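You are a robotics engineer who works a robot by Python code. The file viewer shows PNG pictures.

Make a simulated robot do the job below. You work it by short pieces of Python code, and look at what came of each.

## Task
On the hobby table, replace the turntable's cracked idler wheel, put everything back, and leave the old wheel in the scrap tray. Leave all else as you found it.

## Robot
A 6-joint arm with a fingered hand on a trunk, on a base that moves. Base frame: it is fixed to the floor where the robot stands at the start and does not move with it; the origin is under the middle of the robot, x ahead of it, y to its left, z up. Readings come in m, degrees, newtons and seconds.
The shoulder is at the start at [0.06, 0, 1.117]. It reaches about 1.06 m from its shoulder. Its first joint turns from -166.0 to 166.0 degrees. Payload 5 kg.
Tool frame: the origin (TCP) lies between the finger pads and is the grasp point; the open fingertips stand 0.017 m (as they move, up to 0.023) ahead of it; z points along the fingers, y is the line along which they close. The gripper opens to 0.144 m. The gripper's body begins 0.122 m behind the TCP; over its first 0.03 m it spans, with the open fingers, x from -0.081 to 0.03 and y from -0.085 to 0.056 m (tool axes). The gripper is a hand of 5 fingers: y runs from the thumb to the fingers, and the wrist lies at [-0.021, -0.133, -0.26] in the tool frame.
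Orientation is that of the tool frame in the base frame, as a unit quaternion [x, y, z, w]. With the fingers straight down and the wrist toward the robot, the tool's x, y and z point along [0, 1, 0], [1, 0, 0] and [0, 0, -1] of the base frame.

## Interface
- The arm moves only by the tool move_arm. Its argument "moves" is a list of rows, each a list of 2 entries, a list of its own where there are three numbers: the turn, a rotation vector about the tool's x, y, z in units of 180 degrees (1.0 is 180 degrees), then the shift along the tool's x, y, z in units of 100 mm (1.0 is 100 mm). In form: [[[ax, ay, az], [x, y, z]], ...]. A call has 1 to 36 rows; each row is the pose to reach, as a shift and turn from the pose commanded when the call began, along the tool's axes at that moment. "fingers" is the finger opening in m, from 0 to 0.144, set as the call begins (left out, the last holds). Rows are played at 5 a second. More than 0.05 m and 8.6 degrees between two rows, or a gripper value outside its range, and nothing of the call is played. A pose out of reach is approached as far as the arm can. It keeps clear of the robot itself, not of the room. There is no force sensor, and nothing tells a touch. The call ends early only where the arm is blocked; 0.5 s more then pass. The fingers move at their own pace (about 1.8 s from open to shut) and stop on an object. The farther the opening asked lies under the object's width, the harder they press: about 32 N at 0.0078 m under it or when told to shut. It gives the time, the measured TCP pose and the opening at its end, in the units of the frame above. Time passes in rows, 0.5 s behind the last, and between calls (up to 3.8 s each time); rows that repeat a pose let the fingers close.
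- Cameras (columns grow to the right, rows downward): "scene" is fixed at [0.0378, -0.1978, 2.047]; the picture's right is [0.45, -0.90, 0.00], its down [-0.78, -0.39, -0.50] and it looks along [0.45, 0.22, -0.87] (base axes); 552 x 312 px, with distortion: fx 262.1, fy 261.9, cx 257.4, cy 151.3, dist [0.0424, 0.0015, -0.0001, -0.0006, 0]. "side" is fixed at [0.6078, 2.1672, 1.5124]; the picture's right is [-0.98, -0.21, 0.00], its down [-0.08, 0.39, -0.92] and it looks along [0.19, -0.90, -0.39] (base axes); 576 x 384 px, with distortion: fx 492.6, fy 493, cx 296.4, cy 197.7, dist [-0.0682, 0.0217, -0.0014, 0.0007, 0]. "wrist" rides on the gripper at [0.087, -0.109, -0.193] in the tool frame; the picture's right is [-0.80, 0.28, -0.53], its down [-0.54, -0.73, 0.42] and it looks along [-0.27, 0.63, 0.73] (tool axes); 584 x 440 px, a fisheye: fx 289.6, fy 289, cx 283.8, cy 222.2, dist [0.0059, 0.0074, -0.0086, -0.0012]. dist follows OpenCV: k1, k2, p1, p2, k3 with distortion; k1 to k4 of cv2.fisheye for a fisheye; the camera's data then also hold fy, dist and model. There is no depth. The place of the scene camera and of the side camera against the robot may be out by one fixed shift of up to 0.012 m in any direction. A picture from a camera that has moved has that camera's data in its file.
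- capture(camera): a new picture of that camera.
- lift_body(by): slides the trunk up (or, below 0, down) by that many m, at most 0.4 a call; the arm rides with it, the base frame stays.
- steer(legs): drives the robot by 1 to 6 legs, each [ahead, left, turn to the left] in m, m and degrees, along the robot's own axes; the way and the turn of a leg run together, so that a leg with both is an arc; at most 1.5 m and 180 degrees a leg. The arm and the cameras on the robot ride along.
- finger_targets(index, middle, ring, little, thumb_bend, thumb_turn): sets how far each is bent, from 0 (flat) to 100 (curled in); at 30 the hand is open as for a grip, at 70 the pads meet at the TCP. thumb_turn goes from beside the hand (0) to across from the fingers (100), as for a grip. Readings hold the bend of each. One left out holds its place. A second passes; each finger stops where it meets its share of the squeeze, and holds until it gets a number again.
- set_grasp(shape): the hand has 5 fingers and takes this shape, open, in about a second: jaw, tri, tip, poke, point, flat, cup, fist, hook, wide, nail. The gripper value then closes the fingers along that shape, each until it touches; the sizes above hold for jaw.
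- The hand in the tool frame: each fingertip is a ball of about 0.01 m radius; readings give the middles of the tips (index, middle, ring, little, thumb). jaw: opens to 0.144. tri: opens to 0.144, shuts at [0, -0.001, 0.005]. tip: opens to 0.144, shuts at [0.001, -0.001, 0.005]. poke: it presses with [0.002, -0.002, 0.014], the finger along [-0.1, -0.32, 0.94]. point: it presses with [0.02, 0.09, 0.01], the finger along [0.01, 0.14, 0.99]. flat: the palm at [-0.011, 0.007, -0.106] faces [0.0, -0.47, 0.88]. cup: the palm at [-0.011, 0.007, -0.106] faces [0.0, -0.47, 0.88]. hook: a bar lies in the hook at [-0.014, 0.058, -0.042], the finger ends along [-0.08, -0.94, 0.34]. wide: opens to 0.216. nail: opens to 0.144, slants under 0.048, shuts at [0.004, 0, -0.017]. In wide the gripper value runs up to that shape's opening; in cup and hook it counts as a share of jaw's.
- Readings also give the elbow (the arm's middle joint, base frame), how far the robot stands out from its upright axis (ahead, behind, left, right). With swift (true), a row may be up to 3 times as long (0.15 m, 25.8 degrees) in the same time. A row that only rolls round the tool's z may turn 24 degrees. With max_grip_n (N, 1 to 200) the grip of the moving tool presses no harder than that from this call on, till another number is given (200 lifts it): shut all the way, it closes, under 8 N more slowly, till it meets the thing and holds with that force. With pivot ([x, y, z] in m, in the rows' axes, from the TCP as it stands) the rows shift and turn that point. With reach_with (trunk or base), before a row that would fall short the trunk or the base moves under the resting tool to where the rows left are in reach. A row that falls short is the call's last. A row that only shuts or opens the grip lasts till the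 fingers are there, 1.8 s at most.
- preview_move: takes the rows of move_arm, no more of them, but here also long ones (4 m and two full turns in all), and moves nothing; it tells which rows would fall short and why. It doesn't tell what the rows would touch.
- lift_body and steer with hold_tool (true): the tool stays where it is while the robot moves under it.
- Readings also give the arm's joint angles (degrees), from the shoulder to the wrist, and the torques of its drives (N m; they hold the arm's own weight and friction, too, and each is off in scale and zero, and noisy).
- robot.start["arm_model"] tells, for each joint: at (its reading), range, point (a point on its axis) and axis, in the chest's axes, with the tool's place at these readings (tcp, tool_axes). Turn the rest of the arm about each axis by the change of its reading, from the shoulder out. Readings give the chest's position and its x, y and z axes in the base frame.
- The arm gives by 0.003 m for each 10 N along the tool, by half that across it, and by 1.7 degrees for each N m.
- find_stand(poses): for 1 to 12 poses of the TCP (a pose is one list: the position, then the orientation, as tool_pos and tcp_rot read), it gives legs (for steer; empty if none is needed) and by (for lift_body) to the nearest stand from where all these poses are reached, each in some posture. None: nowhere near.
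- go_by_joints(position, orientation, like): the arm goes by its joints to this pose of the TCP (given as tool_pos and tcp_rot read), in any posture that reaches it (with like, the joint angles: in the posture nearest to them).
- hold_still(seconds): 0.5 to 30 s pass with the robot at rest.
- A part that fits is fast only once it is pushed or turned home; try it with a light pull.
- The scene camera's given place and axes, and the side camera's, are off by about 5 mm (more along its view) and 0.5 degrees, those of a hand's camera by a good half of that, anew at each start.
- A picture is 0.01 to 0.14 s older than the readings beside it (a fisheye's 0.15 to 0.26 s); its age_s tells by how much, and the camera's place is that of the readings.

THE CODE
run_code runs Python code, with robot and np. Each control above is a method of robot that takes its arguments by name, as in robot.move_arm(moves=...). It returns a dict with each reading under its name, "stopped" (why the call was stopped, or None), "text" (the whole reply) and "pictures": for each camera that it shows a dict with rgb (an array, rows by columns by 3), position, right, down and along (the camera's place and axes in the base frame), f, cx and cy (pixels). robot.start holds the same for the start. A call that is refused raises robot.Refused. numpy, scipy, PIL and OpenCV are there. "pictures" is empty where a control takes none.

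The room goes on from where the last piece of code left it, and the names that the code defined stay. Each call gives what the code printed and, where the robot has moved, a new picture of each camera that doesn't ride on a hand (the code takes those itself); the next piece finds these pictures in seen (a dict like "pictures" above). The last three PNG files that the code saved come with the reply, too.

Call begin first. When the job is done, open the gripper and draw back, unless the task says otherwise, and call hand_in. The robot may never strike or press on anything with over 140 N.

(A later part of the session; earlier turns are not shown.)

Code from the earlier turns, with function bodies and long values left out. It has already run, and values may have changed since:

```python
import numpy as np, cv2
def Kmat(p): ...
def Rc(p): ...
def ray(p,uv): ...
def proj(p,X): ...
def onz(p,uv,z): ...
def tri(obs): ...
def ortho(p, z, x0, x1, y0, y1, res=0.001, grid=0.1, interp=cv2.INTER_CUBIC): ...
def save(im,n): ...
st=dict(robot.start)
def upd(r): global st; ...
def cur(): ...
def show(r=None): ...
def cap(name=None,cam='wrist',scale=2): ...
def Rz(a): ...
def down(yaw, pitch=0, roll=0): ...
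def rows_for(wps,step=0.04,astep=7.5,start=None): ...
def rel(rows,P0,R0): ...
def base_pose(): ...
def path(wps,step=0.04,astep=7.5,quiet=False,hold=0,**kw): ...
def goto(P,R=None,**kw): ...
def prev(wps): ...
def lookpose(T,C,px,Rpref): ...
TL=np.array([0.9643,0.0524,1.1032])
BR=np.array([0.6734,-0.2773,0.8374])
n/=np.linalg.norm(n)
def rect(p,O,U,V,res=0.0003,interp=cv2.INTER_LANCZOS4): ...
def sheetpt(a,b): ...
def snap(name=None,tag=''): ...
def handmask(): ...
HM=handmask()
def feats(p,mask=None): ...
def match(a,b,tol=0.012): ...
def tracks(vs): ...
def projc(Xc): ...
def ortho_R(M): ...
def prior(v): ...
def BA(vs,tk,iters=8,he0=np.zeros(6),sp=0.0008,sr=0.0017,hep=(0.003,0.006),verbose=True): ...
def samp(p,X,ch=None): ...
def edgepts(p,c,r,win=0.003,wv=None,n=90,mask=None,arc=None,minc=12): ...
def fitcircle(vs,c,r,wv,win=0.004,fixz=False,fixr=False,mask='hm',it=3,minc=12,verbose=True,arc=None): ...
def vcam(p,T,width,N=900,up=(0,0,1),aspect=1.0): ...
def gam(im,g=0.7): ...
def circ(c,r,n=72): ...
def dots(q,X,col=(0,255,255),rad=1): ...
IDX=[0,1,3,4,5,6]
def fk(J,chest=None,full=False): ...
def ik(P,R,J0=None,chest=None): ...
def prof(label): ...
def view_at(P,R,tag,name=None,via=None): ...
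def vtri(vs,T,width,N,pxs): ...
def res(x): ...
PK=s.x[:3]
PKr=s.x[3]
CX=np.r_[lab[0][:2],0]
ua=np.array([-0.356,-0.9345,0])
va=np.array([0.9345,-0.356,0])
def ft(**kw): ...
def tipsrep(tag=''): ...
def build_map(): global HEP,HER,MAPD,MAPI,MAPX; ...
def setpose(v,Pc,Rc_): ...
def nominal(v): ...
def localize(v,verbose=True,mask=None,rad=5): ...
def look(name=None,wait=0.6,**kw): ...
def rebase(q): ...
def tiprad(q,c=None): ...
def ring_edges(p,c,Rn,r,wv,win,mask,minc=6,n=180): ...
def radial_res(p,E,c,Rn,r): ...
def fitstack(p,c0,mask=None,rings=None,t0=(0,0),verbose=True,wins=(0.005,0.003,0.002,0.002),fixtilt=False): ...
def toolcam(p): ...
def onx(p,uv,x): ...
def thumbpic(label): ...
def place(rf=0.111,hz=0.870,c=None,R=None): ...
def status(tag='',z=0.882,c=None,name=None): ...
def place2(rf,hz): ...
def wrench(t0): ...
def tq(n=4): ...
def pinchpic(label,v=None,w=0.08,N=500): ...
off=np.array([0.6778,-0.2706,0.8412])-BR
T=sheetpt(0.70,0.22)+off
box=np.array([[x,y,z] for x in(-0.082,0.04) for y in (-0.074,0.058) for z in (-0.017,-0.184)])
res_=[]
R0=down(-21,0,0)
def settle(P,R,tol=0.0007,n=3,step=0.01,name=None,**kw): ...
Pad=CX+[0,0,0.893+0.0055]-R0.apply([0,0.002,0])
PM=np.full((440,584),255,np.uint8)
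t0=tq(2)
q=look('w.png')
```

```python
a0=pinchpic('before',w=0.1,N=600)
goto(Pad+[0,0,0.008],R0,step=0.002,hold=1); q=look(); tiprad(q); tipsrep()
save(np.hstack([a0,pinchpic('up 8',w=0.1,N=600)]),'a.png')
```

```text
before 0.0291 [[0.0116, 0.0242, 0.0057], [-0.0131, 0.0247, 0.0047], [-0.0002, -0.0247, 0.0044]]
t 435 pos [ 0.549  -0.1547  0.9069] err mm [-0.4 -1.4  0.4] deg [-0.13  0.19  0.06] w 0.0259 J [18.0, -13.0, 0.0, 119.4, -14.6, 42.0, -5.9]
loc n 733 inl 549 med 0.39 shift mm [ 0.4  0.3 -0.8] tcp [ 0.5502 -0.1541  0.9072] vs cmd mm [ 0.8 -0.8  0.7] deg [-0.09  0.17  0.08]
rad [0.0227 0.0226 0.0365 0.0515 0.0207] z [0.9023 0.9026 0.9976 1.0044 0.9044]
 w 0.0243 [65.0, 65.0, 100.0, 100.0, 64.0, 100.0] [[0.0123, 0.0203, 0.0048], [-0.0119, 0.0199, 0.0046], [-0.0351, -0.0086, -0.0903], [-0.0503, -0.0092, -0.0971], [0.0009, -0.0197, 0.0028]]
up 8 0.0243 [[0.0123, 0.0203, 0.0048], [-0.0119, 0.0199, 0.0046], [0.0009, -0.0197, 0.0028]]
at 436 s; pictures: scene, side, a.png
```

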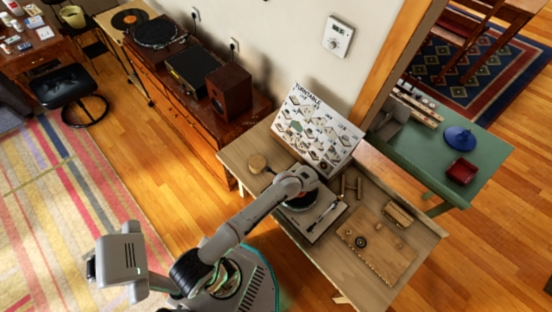

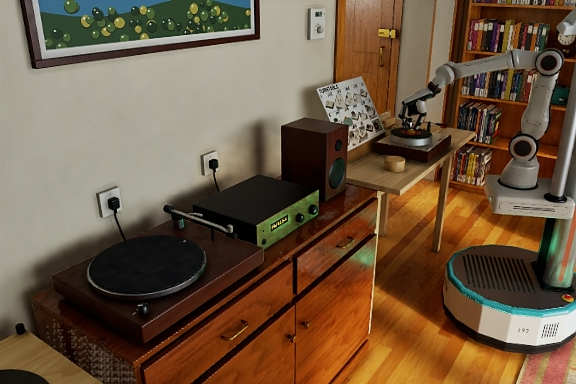

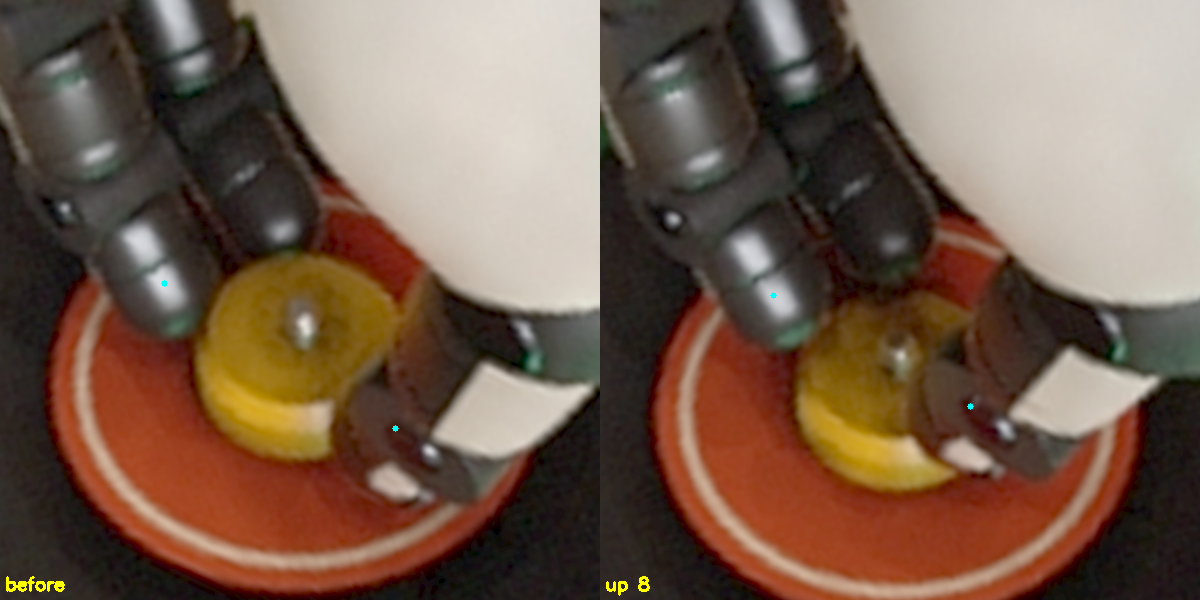

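```python
goto(base_pose()[0],fingers=0.05,hold=5,quiet=True)
def Fz(t0,tip=None):
    J=np.array(st['joint angles']); Jm=[]; tip=np.array([0,0,0.01]) if tip is None else tip
    for i in IDX:
        J2=J.copy();J2[i]+=0.1; a=fk(J);b=fk(J2)
        Jm.append(((b[0]+b[1].apply(tip))-(a[0]+a[1].apply(tip)))/np.radians(0.1))
    F=np.linalg.lstsq(np.array(Jm),-(np.array(st['joint torques'])[IDX]-t0),rcond=None)[0]
    return np.array([F@va,F@ua,F[2]]).round(1)
goto(Pad,R0,step=0.003,hold=1,quiet=True); t0=tq(3)
for dz in (-0.002,-0.004,-0.0055):
    goto(Pad+[0,0,dz],R0,step=0.001,hold=1,quiet=True); tq(2); F=Fz(t0); q=look(wait=0,verbose=False); print(dz,F,((q['T'][0]-base_pose()[0])*1000).round(1)); tiprad(q)
    if F[2]>2.0: break
```

```text
-0.002 [1.2 1.7 2.7] [ 0.8 -0.7  2.5]
rad [0.0356 0.0368 0.0363 0.0539 0.0369] z [0.8917 0.8943 0.9779 0.9858 0.8952]
at 442 s; pictures: scene, side
```

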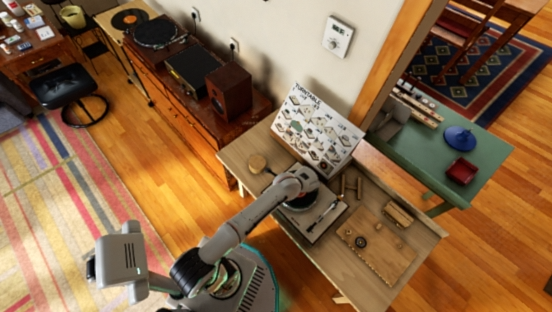

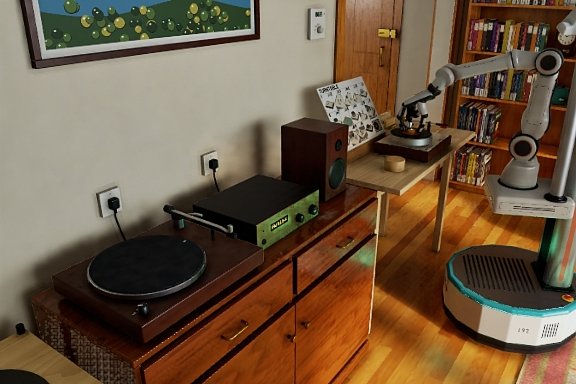

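```python
goto(Pad+[0,0,0.04],R0,step=0.005,quiet=True)
upd(robot.set_grasp(shape='nail')); goto(base_pose()[0],fingers=0.047,hold=8,quiet=True,max_grip_n=8); tipsrep()
Tn=np.array(st['fingertips']); mid=(Tn[0]+Tn[4])/2; print(mid)
def nailpose(c,h,R,m=None): return np.array([c[0],c[1],h])-R.apply(mid if m is None else m)
q=settle(nailpose(CX,0.904,R0),R0,step=0.005); tiprad(q); t0=tq(3)
for h in (0.896,0.893,0.891,0.889,0.887):
    goto(nailpose(CX,h,R0),R0,step=0.002,hold=1,quiet=True); tq(2); F=Fz(t0,mid); q=look(wait=0,verbose=False); print(h,F,((q['T'][0]-base_pose()[0])*1000).round(1)); tiprad(q)
    if F[2]>1.5: break
save(pinchpic('nail',w=0.1,N=700),'a.png')
```

```text
w 0.0446 [67.0, 93.0, 95.0, 96.0, 48.0, 100.0] [[0.0018, 0.0343, -0.0161], [-0.0126, -0.0052, -0.0672], [-0.0344, -0.0095, -0.0788], [-0.052, -0.0121, -0.0867], [0.0023, -0.0345, -0.0164]]
[ 0.002  -0.0001 -0.0163]
  settle err mm [ 0.4  0.3 -1.8] deg [-0.11 -0.31  0.07]
  settle err mm [ 0.1 -0.4  0.9] deg [ 0.21  0.19 -0.3 ]
  settle err mm [-0.1  0.3 -0.3] deg [-0.16 -0.04  0.22]
rad [0.0341 0.0153 0.0373 0.055  0.0347] z [0.9036 0.9547 0.9664 0.9743 0.9038]
0.896 [ 0.2 -0.1 -0.1] [-0.2 -0.3  0.5]
rad [0.0343 0.0157 0.0378 0.0556 0.0345] z [0.8964 0.9475 0.9592 0.9671 0.8966]
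0.893 [1.  0.1 0. ] [ 0.2 -0.4  0.4]
rad [0.0347 0.0156 0.0377 0.0554 0.0341] z [0.8933 0.9444 0.956  0.964  0.8935]
0.891 [2.  0.3 1.7] [ 0.5 -0.5  1.2]
rad [0.0344 0.0156 0.0377 0.0554 0.0342] z [0.8924 0.9432 0.9548 0.9628 0.8939]
nail 0.0453 [[0.0019, 0.0337, -0.0163], [-0.0126, -0.0052, -0.0672], [0.0027, -0.0348, -0.018]]
at 461 s; pictures: scene, side, a.png
```

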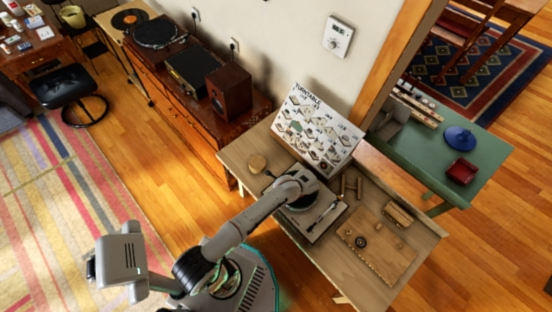

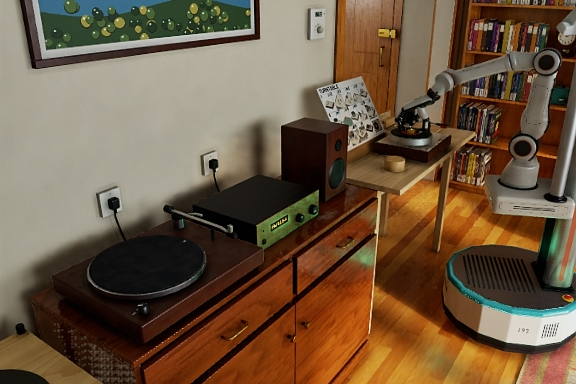

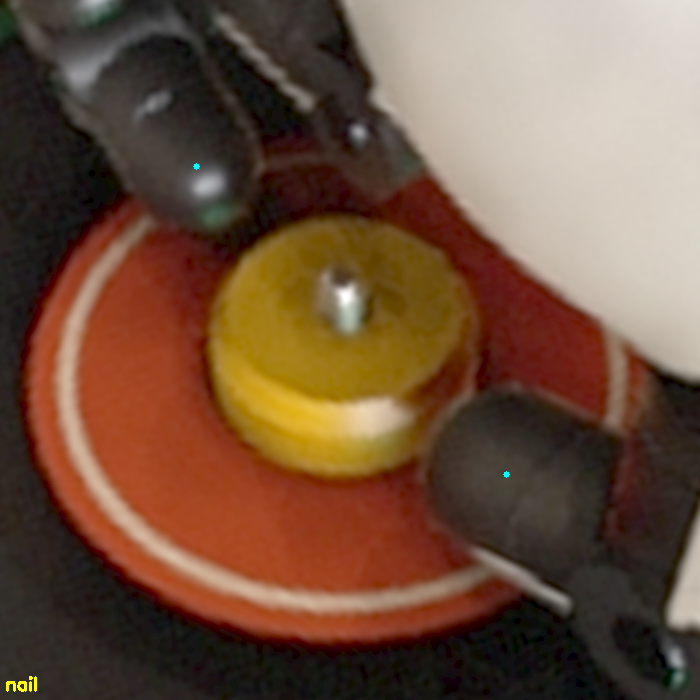

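```python
goto(nailpose(CX,0.892,R0),R0,step=0.002,hold=1,quiet=True)
goto(base_pose()[0],fingers=0.02,max_grip_n=8,hold=7); q=look(verbose=False); tiprad(q); tipsrep(); a0=pinchpic('closed',w=0.1,N=600)
goto(nailpose(CX,0.900,R0),R0,step=0.002,hold=1); q=look(verbose=False); tiprad(q); tipsrep()
save(np.hstack([a0,pinchpic('up 8',w=0.1,N=600)]),'a.png')
```

```text
t 464 pos [ 0.55   -0.156   0.8773] err mm [-0.7 -0.   1.5] deg [-0.13  0.19  0.38] w 0.0309 J [18.3, -11.8, 0.0, 122.6, -13.1, 36.4, -4.6]
rad [0.025  0.0138 0.0375 0.0542 0.0275] z [0.8932 0.9593 0.9697 0.9767 0.8946]
 w 0.0309 [71.0, 100.0, 100.0, 100.0, 48.0, 100.0] [[0.0045, 0.0249, -0.0162], [-0.012, -0.0026, -0.0823], [-0.0355, -0.0058, -0.0926], [-0.0522, -0.0077, -0.0996], [0.0032, -0.0274, -0.0176]]
closed 0.0309 [[0.0045, 0.0249, -0.0162], [-0.012, -0.0026, -0.0823], [0.0032, -0.0274, -0.0176]]
t 466 pos [ 0.5485 -0.1564  0.8842] err mm [-2.2 -0.4  0.4] deg [-0.16  0.03  0.38] w 0.0302 J [18.4, -12.3, 0.0, 122.0, -13.2, 37.5, -5.2]
rad [0.0255 0.0144 0.0381 0.0548 0.0264] z [0.9006 0.9665 0.9768 0.9839 0.9026]
 w 0.03 [71.0, 100.0, 100.0, 100.0, 48.0, 100.0] [[0.003, 0.0259, -0.0164], [-0.012, -0.0026, -0.0823], [-0.0355, -0.0058, -0.0926], [-0.0522, -0.0077, -0.0996], [0.0023, -0.026, -0.0185]]
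up 8 0.03 [[0.003, 0.0259, -0.0164], [-0.012, -0.0026, -0.0823], [0.0023, -0.026, -0.0185]]
at 466 s; pictures: scene, side, a.png
```

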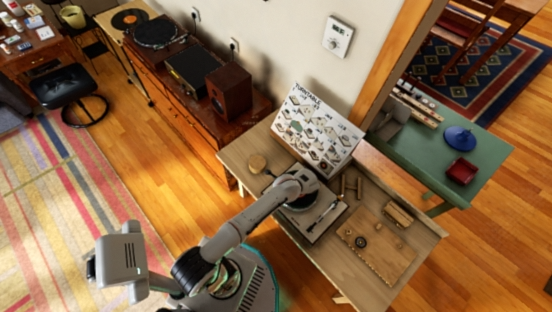

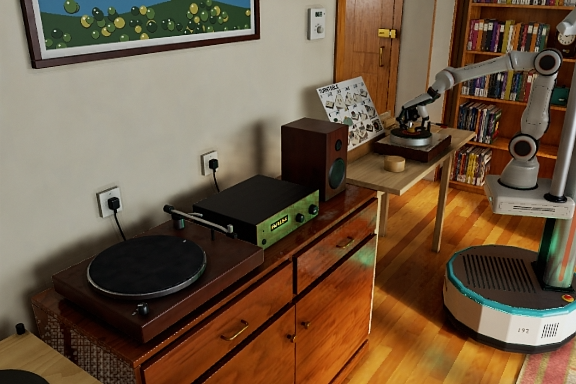

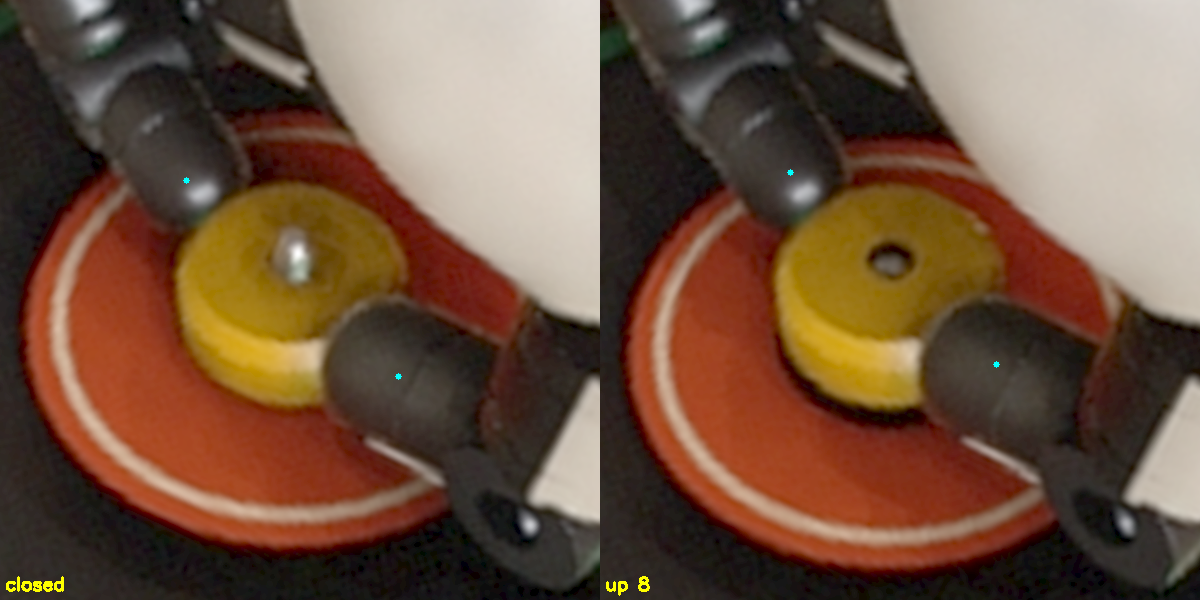

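```python
goto(nailpose(CX,0.925,R0),R0,step=0.003,hold=1); a0=pinchpic('up',w=0.1,N=600); qad=look('w.png')
path([(nailpose(PK,0.925,R0),R0)],step=0.015); 
q=settle(nailpose(PK,0.85,R0),R0,step=0.008,n=2,tol=0.001)
save(np.hstack([a0,pinchpic('over stand',w=0.1,N=600)]),'a.png')
```

```text
t 468 pos [ 0.5503 -0.1561  0.9092] err mm [-0.4 -0.1  0.4] deg [-0.22  0.12  0.22] w 0.0297 J [18.4, -13.1, 0.0, 119.3, -14.0, 41.8, -6.7]
up 0.0297 [[0.003, 0.0259, -0.0164], [-0.012, -0.0026, -0.0823], [0.0023, -0.026, -0.0185]]
loc n 728 inl 552 med 0.38 shift mm [ 0.1  0.2 -0.4] tcp [ 0.5506 -0.1565  0.9087] vs cmd mm [-0.1 -0.6 -0. ] deg [-0.16 -0.04  0.21]
t 473 pos [0.6166 0.0911 0.9087] err mm [-0.4  1.  -0.1] deg [-0.35 -0.1   0.22] w 0.0296 J [-18.0, -2.1, 0.0, 108.7, -46.9, 54.9, 40.8]
  settle err mm [-0.8 -0.5 -0.2] deg [-0.18 -0.05  0.23]
over stand 0.0296 [[0.0034, 0.0251, -0.0154], [-0.012, -0.0026, -0.0823], [0.0023, -0.026, -0.0185]]
at 476 s; pictures: scene, side, w.png, a.png
```

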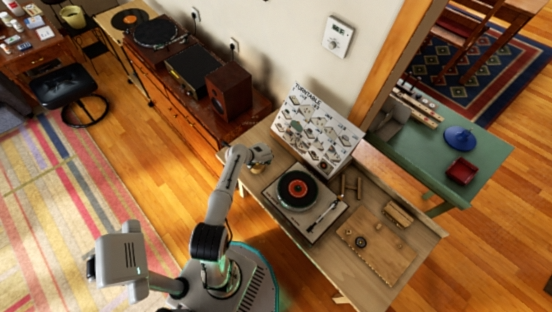

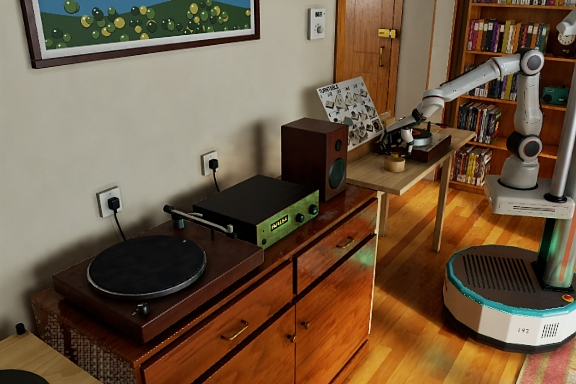

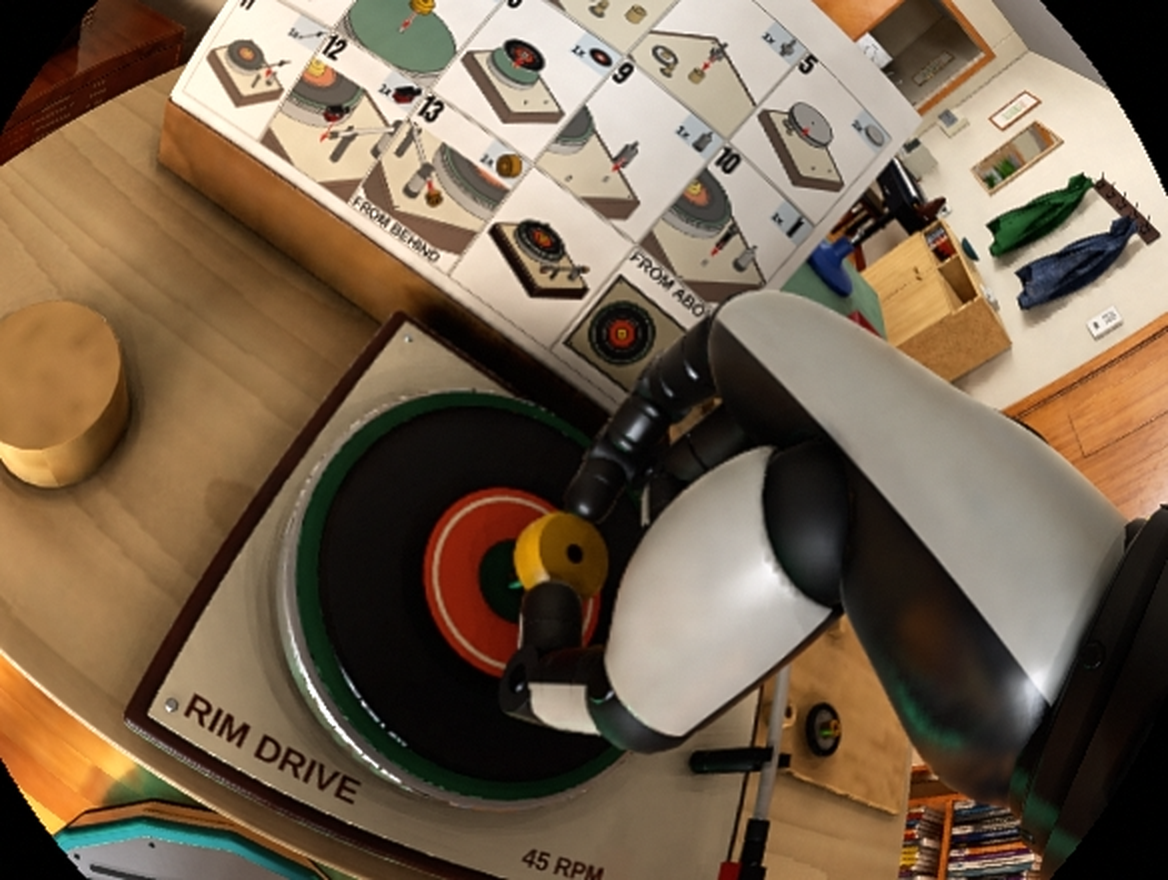

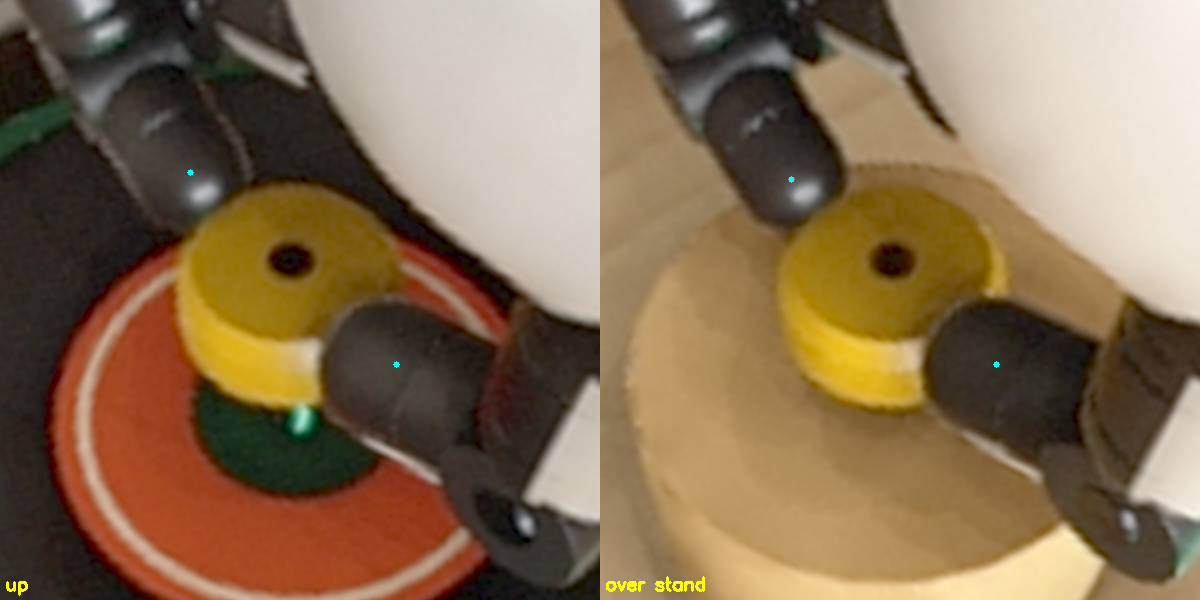

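```python
def touchdown(posef,hs,tip,thr=1.5,step=0.002,R=None,verbose=True):
    R=R0 if R is None else R
    goto(posef(hs[0]),R,step=step,hold=1,quiet=True); t0=tq(2)
    for h in hs[1:]:
        goto(posef(h),R,step=step,hold=1,quiet=True); tq(2); F=Fz(t0,tip); q=look(wait=0,verbose=False)
        d=(q['T'][0]-base_pose()[0])*1000
        if verbose: print('h %.4f'%h,'F',F,'dev',d.round(1))
        if F[2]>thr: break
    return h,q
h,q=touchdown(lambda h:nailpose(PK,h,R0),[0.844,0.840,0.838,0.8365,0.835,0.8335],mid,thr=1.2)
tiprad(q,PK)
goto(base_pose()[0]+[0,0,0.0005],fingers=0.047,hold=5,quiet=True); a0=pinchpic('released',w=0.1,N=600)
goto(nailpose(PK,0.88,R0),R0,step=0.004); qa=look(); 
save(np.hstack([a0,pinchpic('up',w=0.1,N=600)]),'a.png')
```

```text
h 0.8400 F [ 0.3 -0.3 -0.3] dev [-0.4  0.1  0.6]
h 0.8380 F [ 1.8 -0.9  2.7] dev [ 0.4 -0.5  1.4]
rad [0.0257 0.0144 0.0381 0.0549 0.0254] z [0.8386 0.9054 0.9158 0.9228 0.8416]
released 0.044 [[0.0021, 0.0329, -0.0156], [-0.0122, -0.0065, -0.0667], [0.0025, -0.0348, -0.0169]]
t 487 pos [0.6148 0.0905 0.8634] err mm [-2.2  0.4 -0.4] deg [-0.25 -0.04  0.32] w 0.044 J [-17.8, -0.2, 0.0, 113.3, -48.5, 48.5, 47.6]
loc n 441 inl 336 med 0.40 shift mm [ 0.4 -0.1 -0.3] tcp [0.6167 0.0907 0.8632] vs cmd mm [-0.4  0.6 -0.6] deg [-0.16 -0.08  0.27]
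up 0.044 [[0.0021, 0.0329, -0.0156], [-0.0122, -0.0065, -0.0667], [0.0025, -0.0348, -0.0169]]
at 488 s; pictures: scene, side, a.png
```

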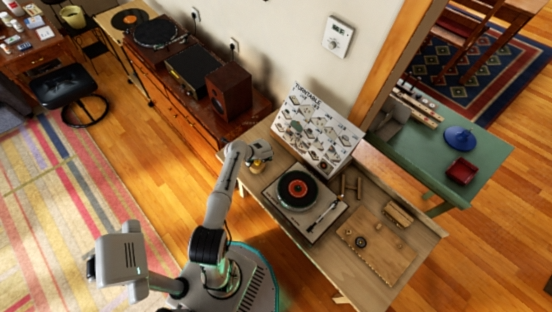

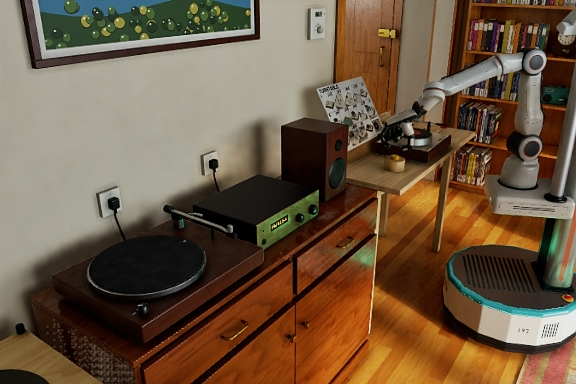

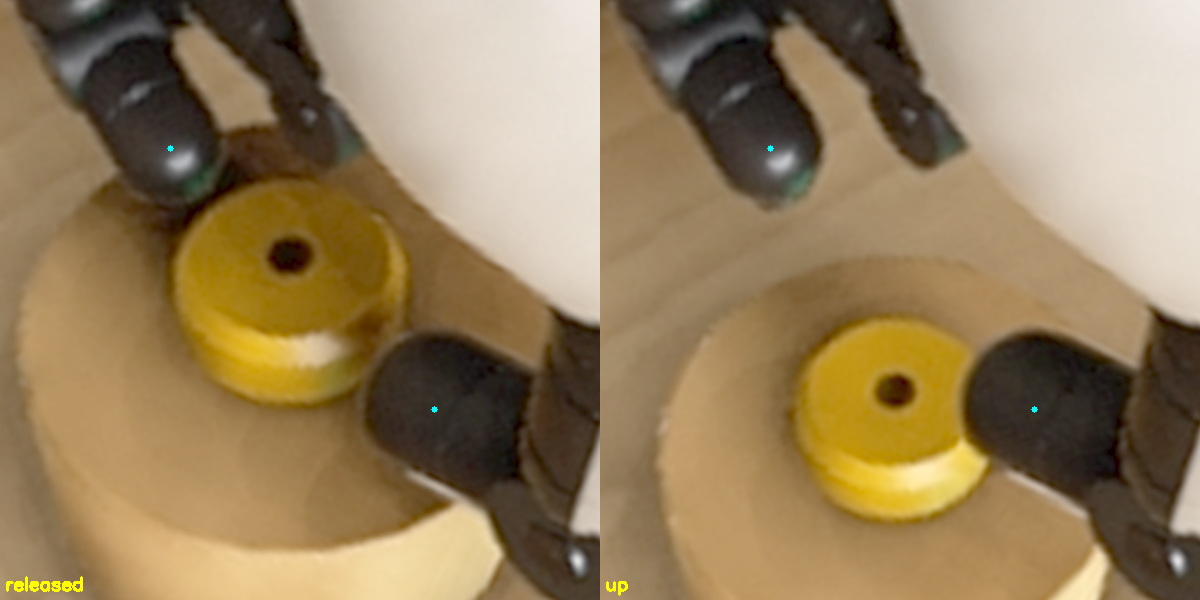

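```python
goto(nailpose(PK,0.97,R0)+0.03*va,R0,step=0.02,quiet=True); qp=look('w.png')
ZT=0.7755
PARK=CX-0.376*ua+0.062*va; print(PARK)
im=ortho(qp,ZT,0.55,0.95,-0.05,0.40,0.0005,grid=0.05)
for X in circ(PARK,0.1,72): cv2.circle(im,(int((0.40-X[1])/0.0005),int((0.95-X[0])/0.0005)),2,(255,0,255),-1)
for X in circ(PK,PKr,36): cv2.circle(im,(int((0.40-X[1])/0.0005),int((0.95-X[0])/0.0005)),2,(0,255,255),-1)
save(im,'a.png')
print(ik(nailpose(PARK,0.823,R0),R0),ik(nailpose(PARK,0.94,R0),R0))
goto(nailpose(CX,0.95,R0),R0,step=0.03,fingers=0.018,quiet=True)
q=settle(nailpose(CX,0.915,R0),R0,step=0.01); tipsrep(); x=fitstack(q,CX+[0,0,0.882],mask=PM)
save(pinchpic('spindle',w=0.07,N=700),'b.png')
```

```text
loc n 267 inl 191 med 0.42 shift mm [-1.4 -0.2 -0.3] tcp [0.6447 0.0795 0.9517] vs cmd mm [-0.4  0.1 -2. ] deg [-0.14  0.05  0.2 ]
[0.7431 0.1753 0.    ]
(array([-19.904 ,  26.8832,   0.    ,  86.6054, -48.6495,  49.6543,  49.4307]), np.float64(4.626407923199136e-09), np.float64(0.08844867122312133)) (array([-19.91  ,  23.1654,   0.    ,  75.4354, -46.2918,  64.8012,  34.3641]), np.float64(1.0152469260001255e-09), np.float64(0.08901334268266155))
  settle err mm [-0.9 -0.5  1. ] deg [-0.16 -0.03  0.22]
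  settle err mm [ 0.5 -0.2 -0.3] deg [-0.09  0.04 -0.28]
 w 0.0169 [73.0, 93.0, 95.0, 96.0, 51.0, 100.0] [[0.0038, 0.0192, -0.0145], [-0.0125, -0.0056, -0.0667], [-0.0348, -0.0103, -0.0788], [-0.0521, -0.0115, -0.0876], [0.0026, -0.0203, -0.0168]]
stack c [ 0.5508 -0.154   0.8824] off axis mm [-0.5 -0. ] tilt deg [ 0.47 -0.05] n [70, 112] mad 0.11 in tool [ 0.0018 -0.0011  0.016 ]
spindle 0.0169 [[0.0038, 0.0192, -0.0145], [-0.0125, -0.0056, -0.0667], [0.0026, -0.0203, -0.0168]]
at 496 s; pictures: scene, side, w.png, a.png, b.png
```

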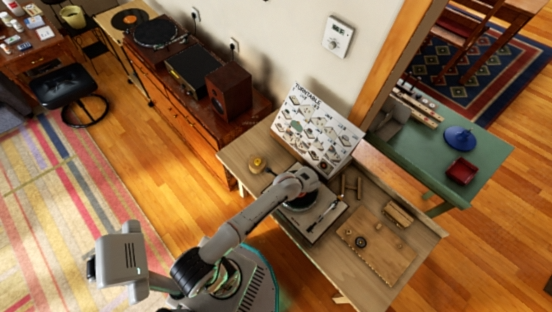

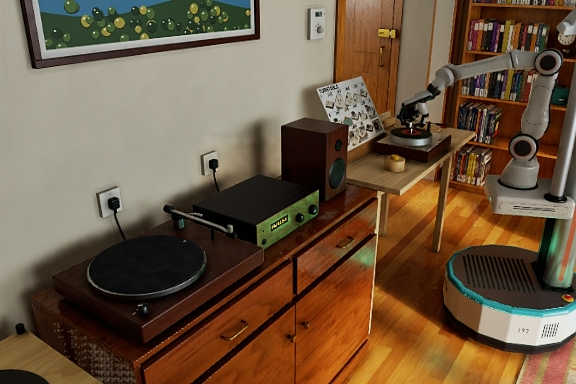

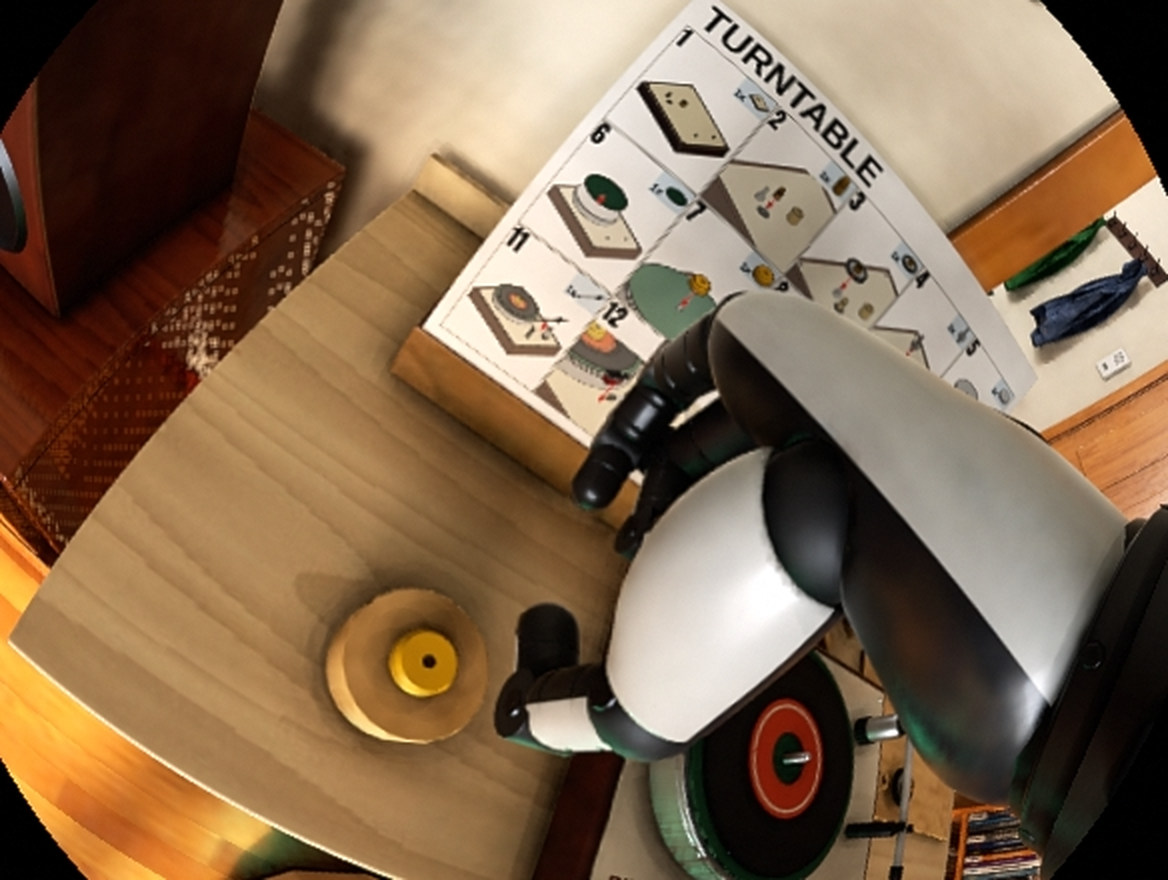

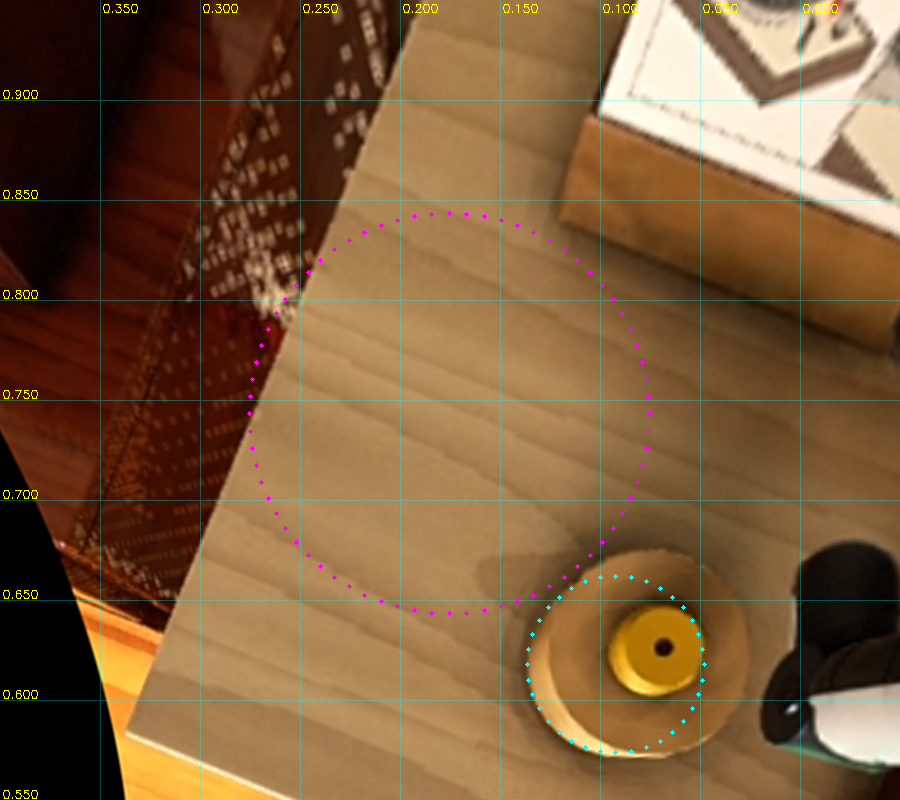

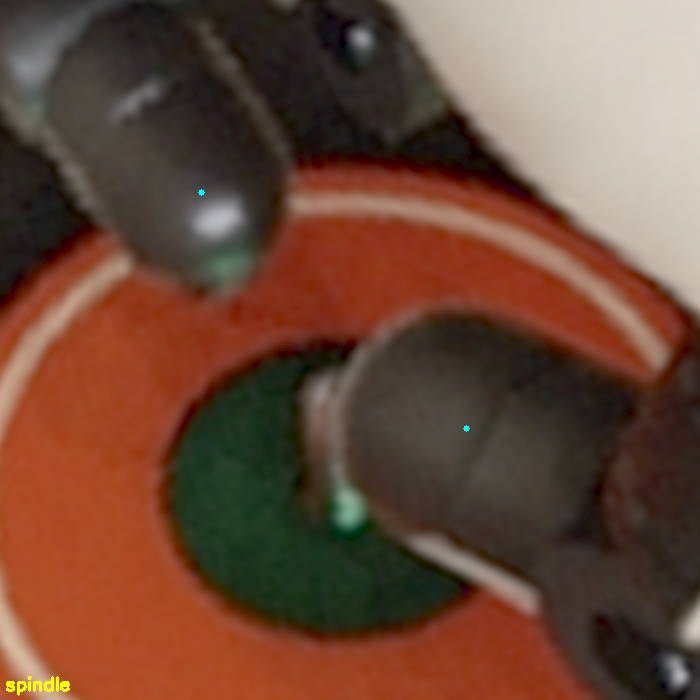

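```python
PARK=np.array([0.745,0.181,0])
Rs=down(-21,2,0); mid=np.array([0.0032,-0.0003,-0.0165])
q=settle(nailpose(CX,0.900,Rs),Rs,step=0.004,tol=0.0005)
h,q=touchdown(lambda h:nailpose(CX,h,Rs),[0.896,0.893,0.8915,0.890,0.8885],mid,thr=1.2,R=Rs)
tw=tiprad(q); print('tips vs axis (u,v) mm',[(((t-CX)@ua*1000).round(1),((t-CX)@va*1000).round(1)) for t in tw[[0,4]]])
save(pinchpic('down',w=0.07,N=700),'b.png')
```

```text
settle err mm [ 0.4  0.7 -0.8] deg [ 0.15 -0.05 -0.12]
  settle err mm [ 0.9 -0.3 -0.7] deg [ 0.16 -0.04 -0.13]
  settle err mm [-0.3 -0.3 -0.6] deg [-0.43  0.22 -0.12]
h 0.8930 F [0.  0.1 0.1] dev [-0.5  0.1  0.1]
h 0.8915 F [ 0.9 -0.5  1.2] dev [-0.4  0.5  0.7]
h 0.8900 F [ 1.9 -0.2  3.1] dev [-1.   0.4  2. ]
rad [0.0177 0.0172 0.0396 0.0565 0.0212] z [0.8919 0.9421 0.9542 0.963  0.8923]
tips vs axis (u,v) mm [(np.float64(-1.4), np.float64(17.7)), (np.float64(0.3), np.float64(-21.2))]
down 0.0189 [[0.0045, 0.0184, -0.0158], [-0.0125, -0.0056, -0.0667], [0.0026, -0.0204, -0.0175]]
at 507 s; pictures: scene, side, b.png
```

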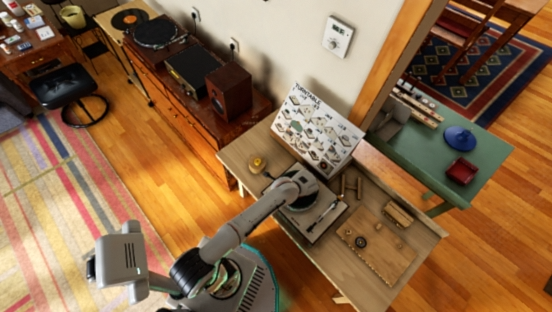

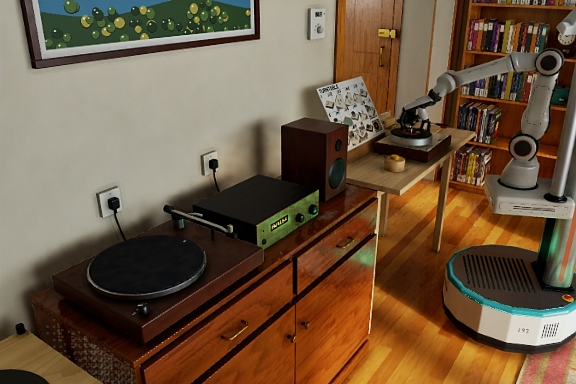

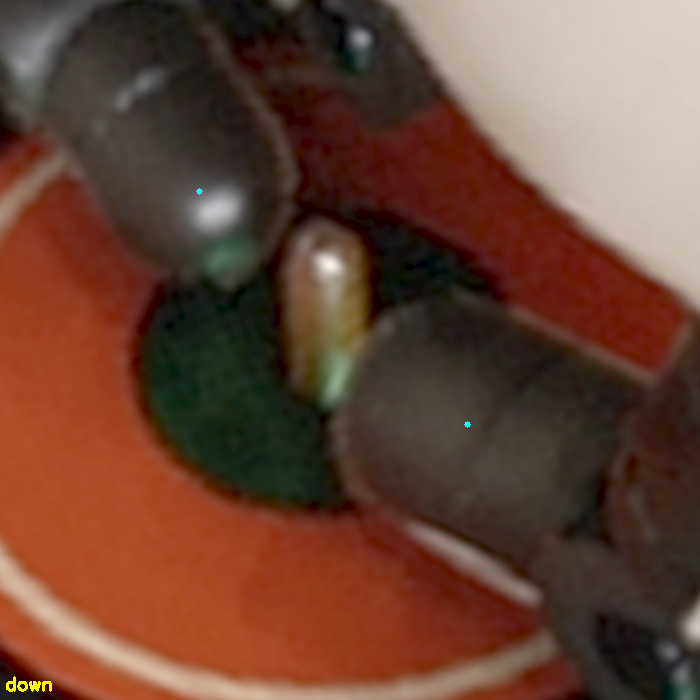

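```python
def uvrep(q,c=None):
    c=CX if c is None else c
    tw=q['T'][0]+q['T'][1].apply(q['tips']); print('  tips (u,v,z)',[[round(float((t-c)@ua*1000),1),round(float((t-c)@va*1000),1),round(float(t[2]),4)] for t in tw[[0,4]]],'w',st['width']); return tw
Cs=CX+0.0012*va+0.0003*ua
goto(nailpose(Cs,0.8925,Rs),Rs,step=0.002,fingers=0.013,hold=4,quiet=True)
goto(nailpose(Cs,0.8905,Rs),Rs,step=0.002,hold=1,quiet=True); q=look(verbose=False); uvrep(q)
goto(base_pose()[0],fingers=0.0,max_grip_n=25,hold=7); q=look(verbose=False); uvrep(q); a0=pinchpic('closed',w=0.07,N=600); x=fitstack(q,CX+[0,0,0.882],mask=PM); print(tq(2))
goto(nailpose(Cs,0.896,Rs),Rs,step=0.001,hold=1); q=look(verbose=False); uvrep(q); x=fitstack(q,CX+[0,0,0.884],mask=PM); print(tq(2))
save(np.hstack([a0,pinchpic('up',w=0.07,N=600)]),'a.png')
```

```text
tips (u,v,z) [[-1.4, 18.2, 0.8927], [0.1, -16.8, 0.8932]] w 0.0126
t 511 pos [ 0.5516 -0.1514  0.8732] err mm [-0.4  6.6 -0.8] deg [-0.56  0.29 -0.04] w 0.0 J [17.5, -12.9, 0.0, 124.8, -14.8, 33.2, -0.8]
  tips (u,v,z) [[-7.6, -0.4, 0.8921], [-1.9, -11.6, 0.8939]] w 0.0
closed 0.0 [[0.0054, 0.0013, -0.0172], [-0.0122, -0.0025, -0.0831], [-0.0004, -0.0098, -0.0193]]
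stack c [ 0.5508 -0.1557  0.8828] off axis mm [-0.5 -1.7] tilt deg [ 4.04 -0.3 ] n [50, 111] mad 0.16 in tool [-0.0039  0.0015 -0.0078]
[  9.315  -8.665 -20.665  -4.35   -5.305  -0.795]
t 515 pos [ 0.5496 -0.1523  0.8752] err mm [-2.4  5.7 -4.3] deg [-0.44  0.52 -0.04] w 0.0 J [17.5, -13.1, 0.0, 124.5, -14.7, 33.9, -1.3]
  tips (u,v,z) [[-8.0, -1.0, 0.8924], [-1.0, -11.5, 0.8947]] w 0.0
stack c [ 0.5508 -0.1558  0.8829] off axis mm [-0.5 -1.8] tilt deg [ 3.74 -0.4 ] n [52, 110] mad 0.15 in tool [-0.0037  0.0023 -0.0066]
[  9.28  -11.955 -25.06   -4.175  -5.915  -0.685]
up 0.0 [[0.0061, 0.0014, -0.0162], [-0.0122, -0.0025, -0.0831], [-0.0009, -0.009, -0.0187]]
at 516 s; pictures: scene, side, a.png
```

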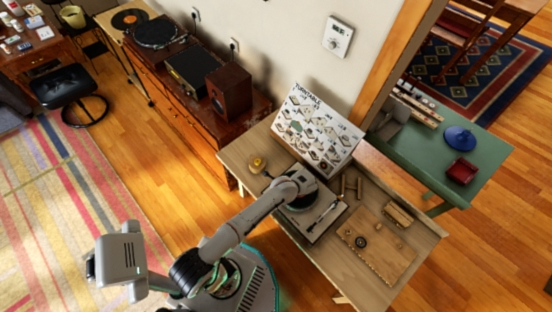

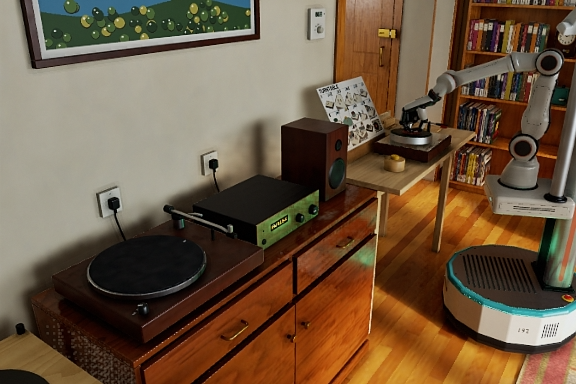

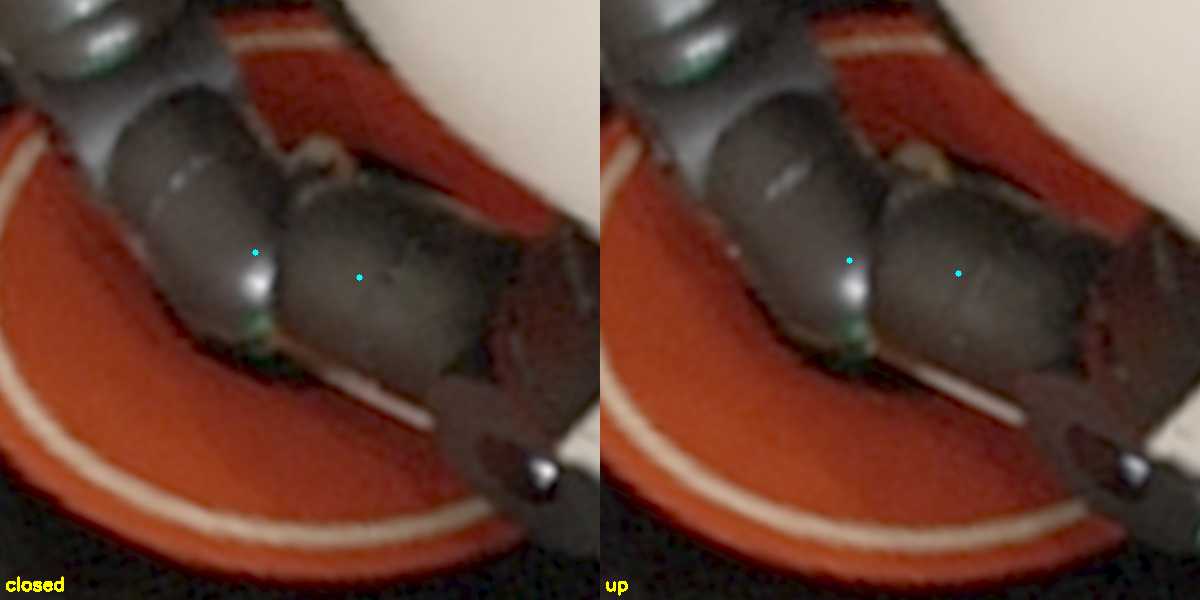

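```python
goto(nailpose(Cs,0.8925,Rs),Rs,step=0.002,fingers=0.02,hold=5,quiet=True); q=look(verbose=False); uvrep(q); a0=pinchpic('open',w=0.07,N=600)
goto(nailpose(Cs,0.93,Rs),Rs,step=0.005,hold=1,quiet=True); q=look('w.png'); x=fitstack(q,CX+[0,0,0.882],mask=PM)
ims=[a0]
for w in (0.010,0.004):
    goto(base_pose()[0],fingers=w,hold=5,quiet=True); ims.append(pinchpic('free %.3f'%w,w=0.07,N=600))
save(np.hstack(ims),'a.png')
```

```text
tips (u,v,z) [[-0.7, 21.3, 0.8941], [0.0, -21.3, 0.8931]] w 0.0212
open 0.0212 [[0.0037, 0.0208, -0.0163], [-0.0118, -0.0049, -0.0667], [0.0028, -0.0218, -0.0168]]
loc n 738 inl 533 med 0.40 shift mm [-0.5 -0.2 -0.4] tcp [ 0.5521 -0.1581  0.9139] vs cmd mm [ 0.1 -0.1  0.4] deg [-0.43  0.22 -0.11]
stack c [ 0.5505 -0.1533  0.8823] off axis mm [-0.9  0.7] tilt deg [0.19 0.02] n [105, 116] mad 0.12 in tool [ 0.0041 -0.0043  0.0315]
free 0.010 0.0081 [[0.004, 0.0144, -0.0151], [-0.0118, -0.0049, -0.0667], [0.0028, -0.0157, -0.0179]]
free 0.004 0.0049 [[0.0047, 0.0129, -0.0161], [-0.0118, -0.0049, -0.0667], [0.0023, -0.014, -0.0183]]
at 524 s; pictures: scene, side, w.png, a.png
```

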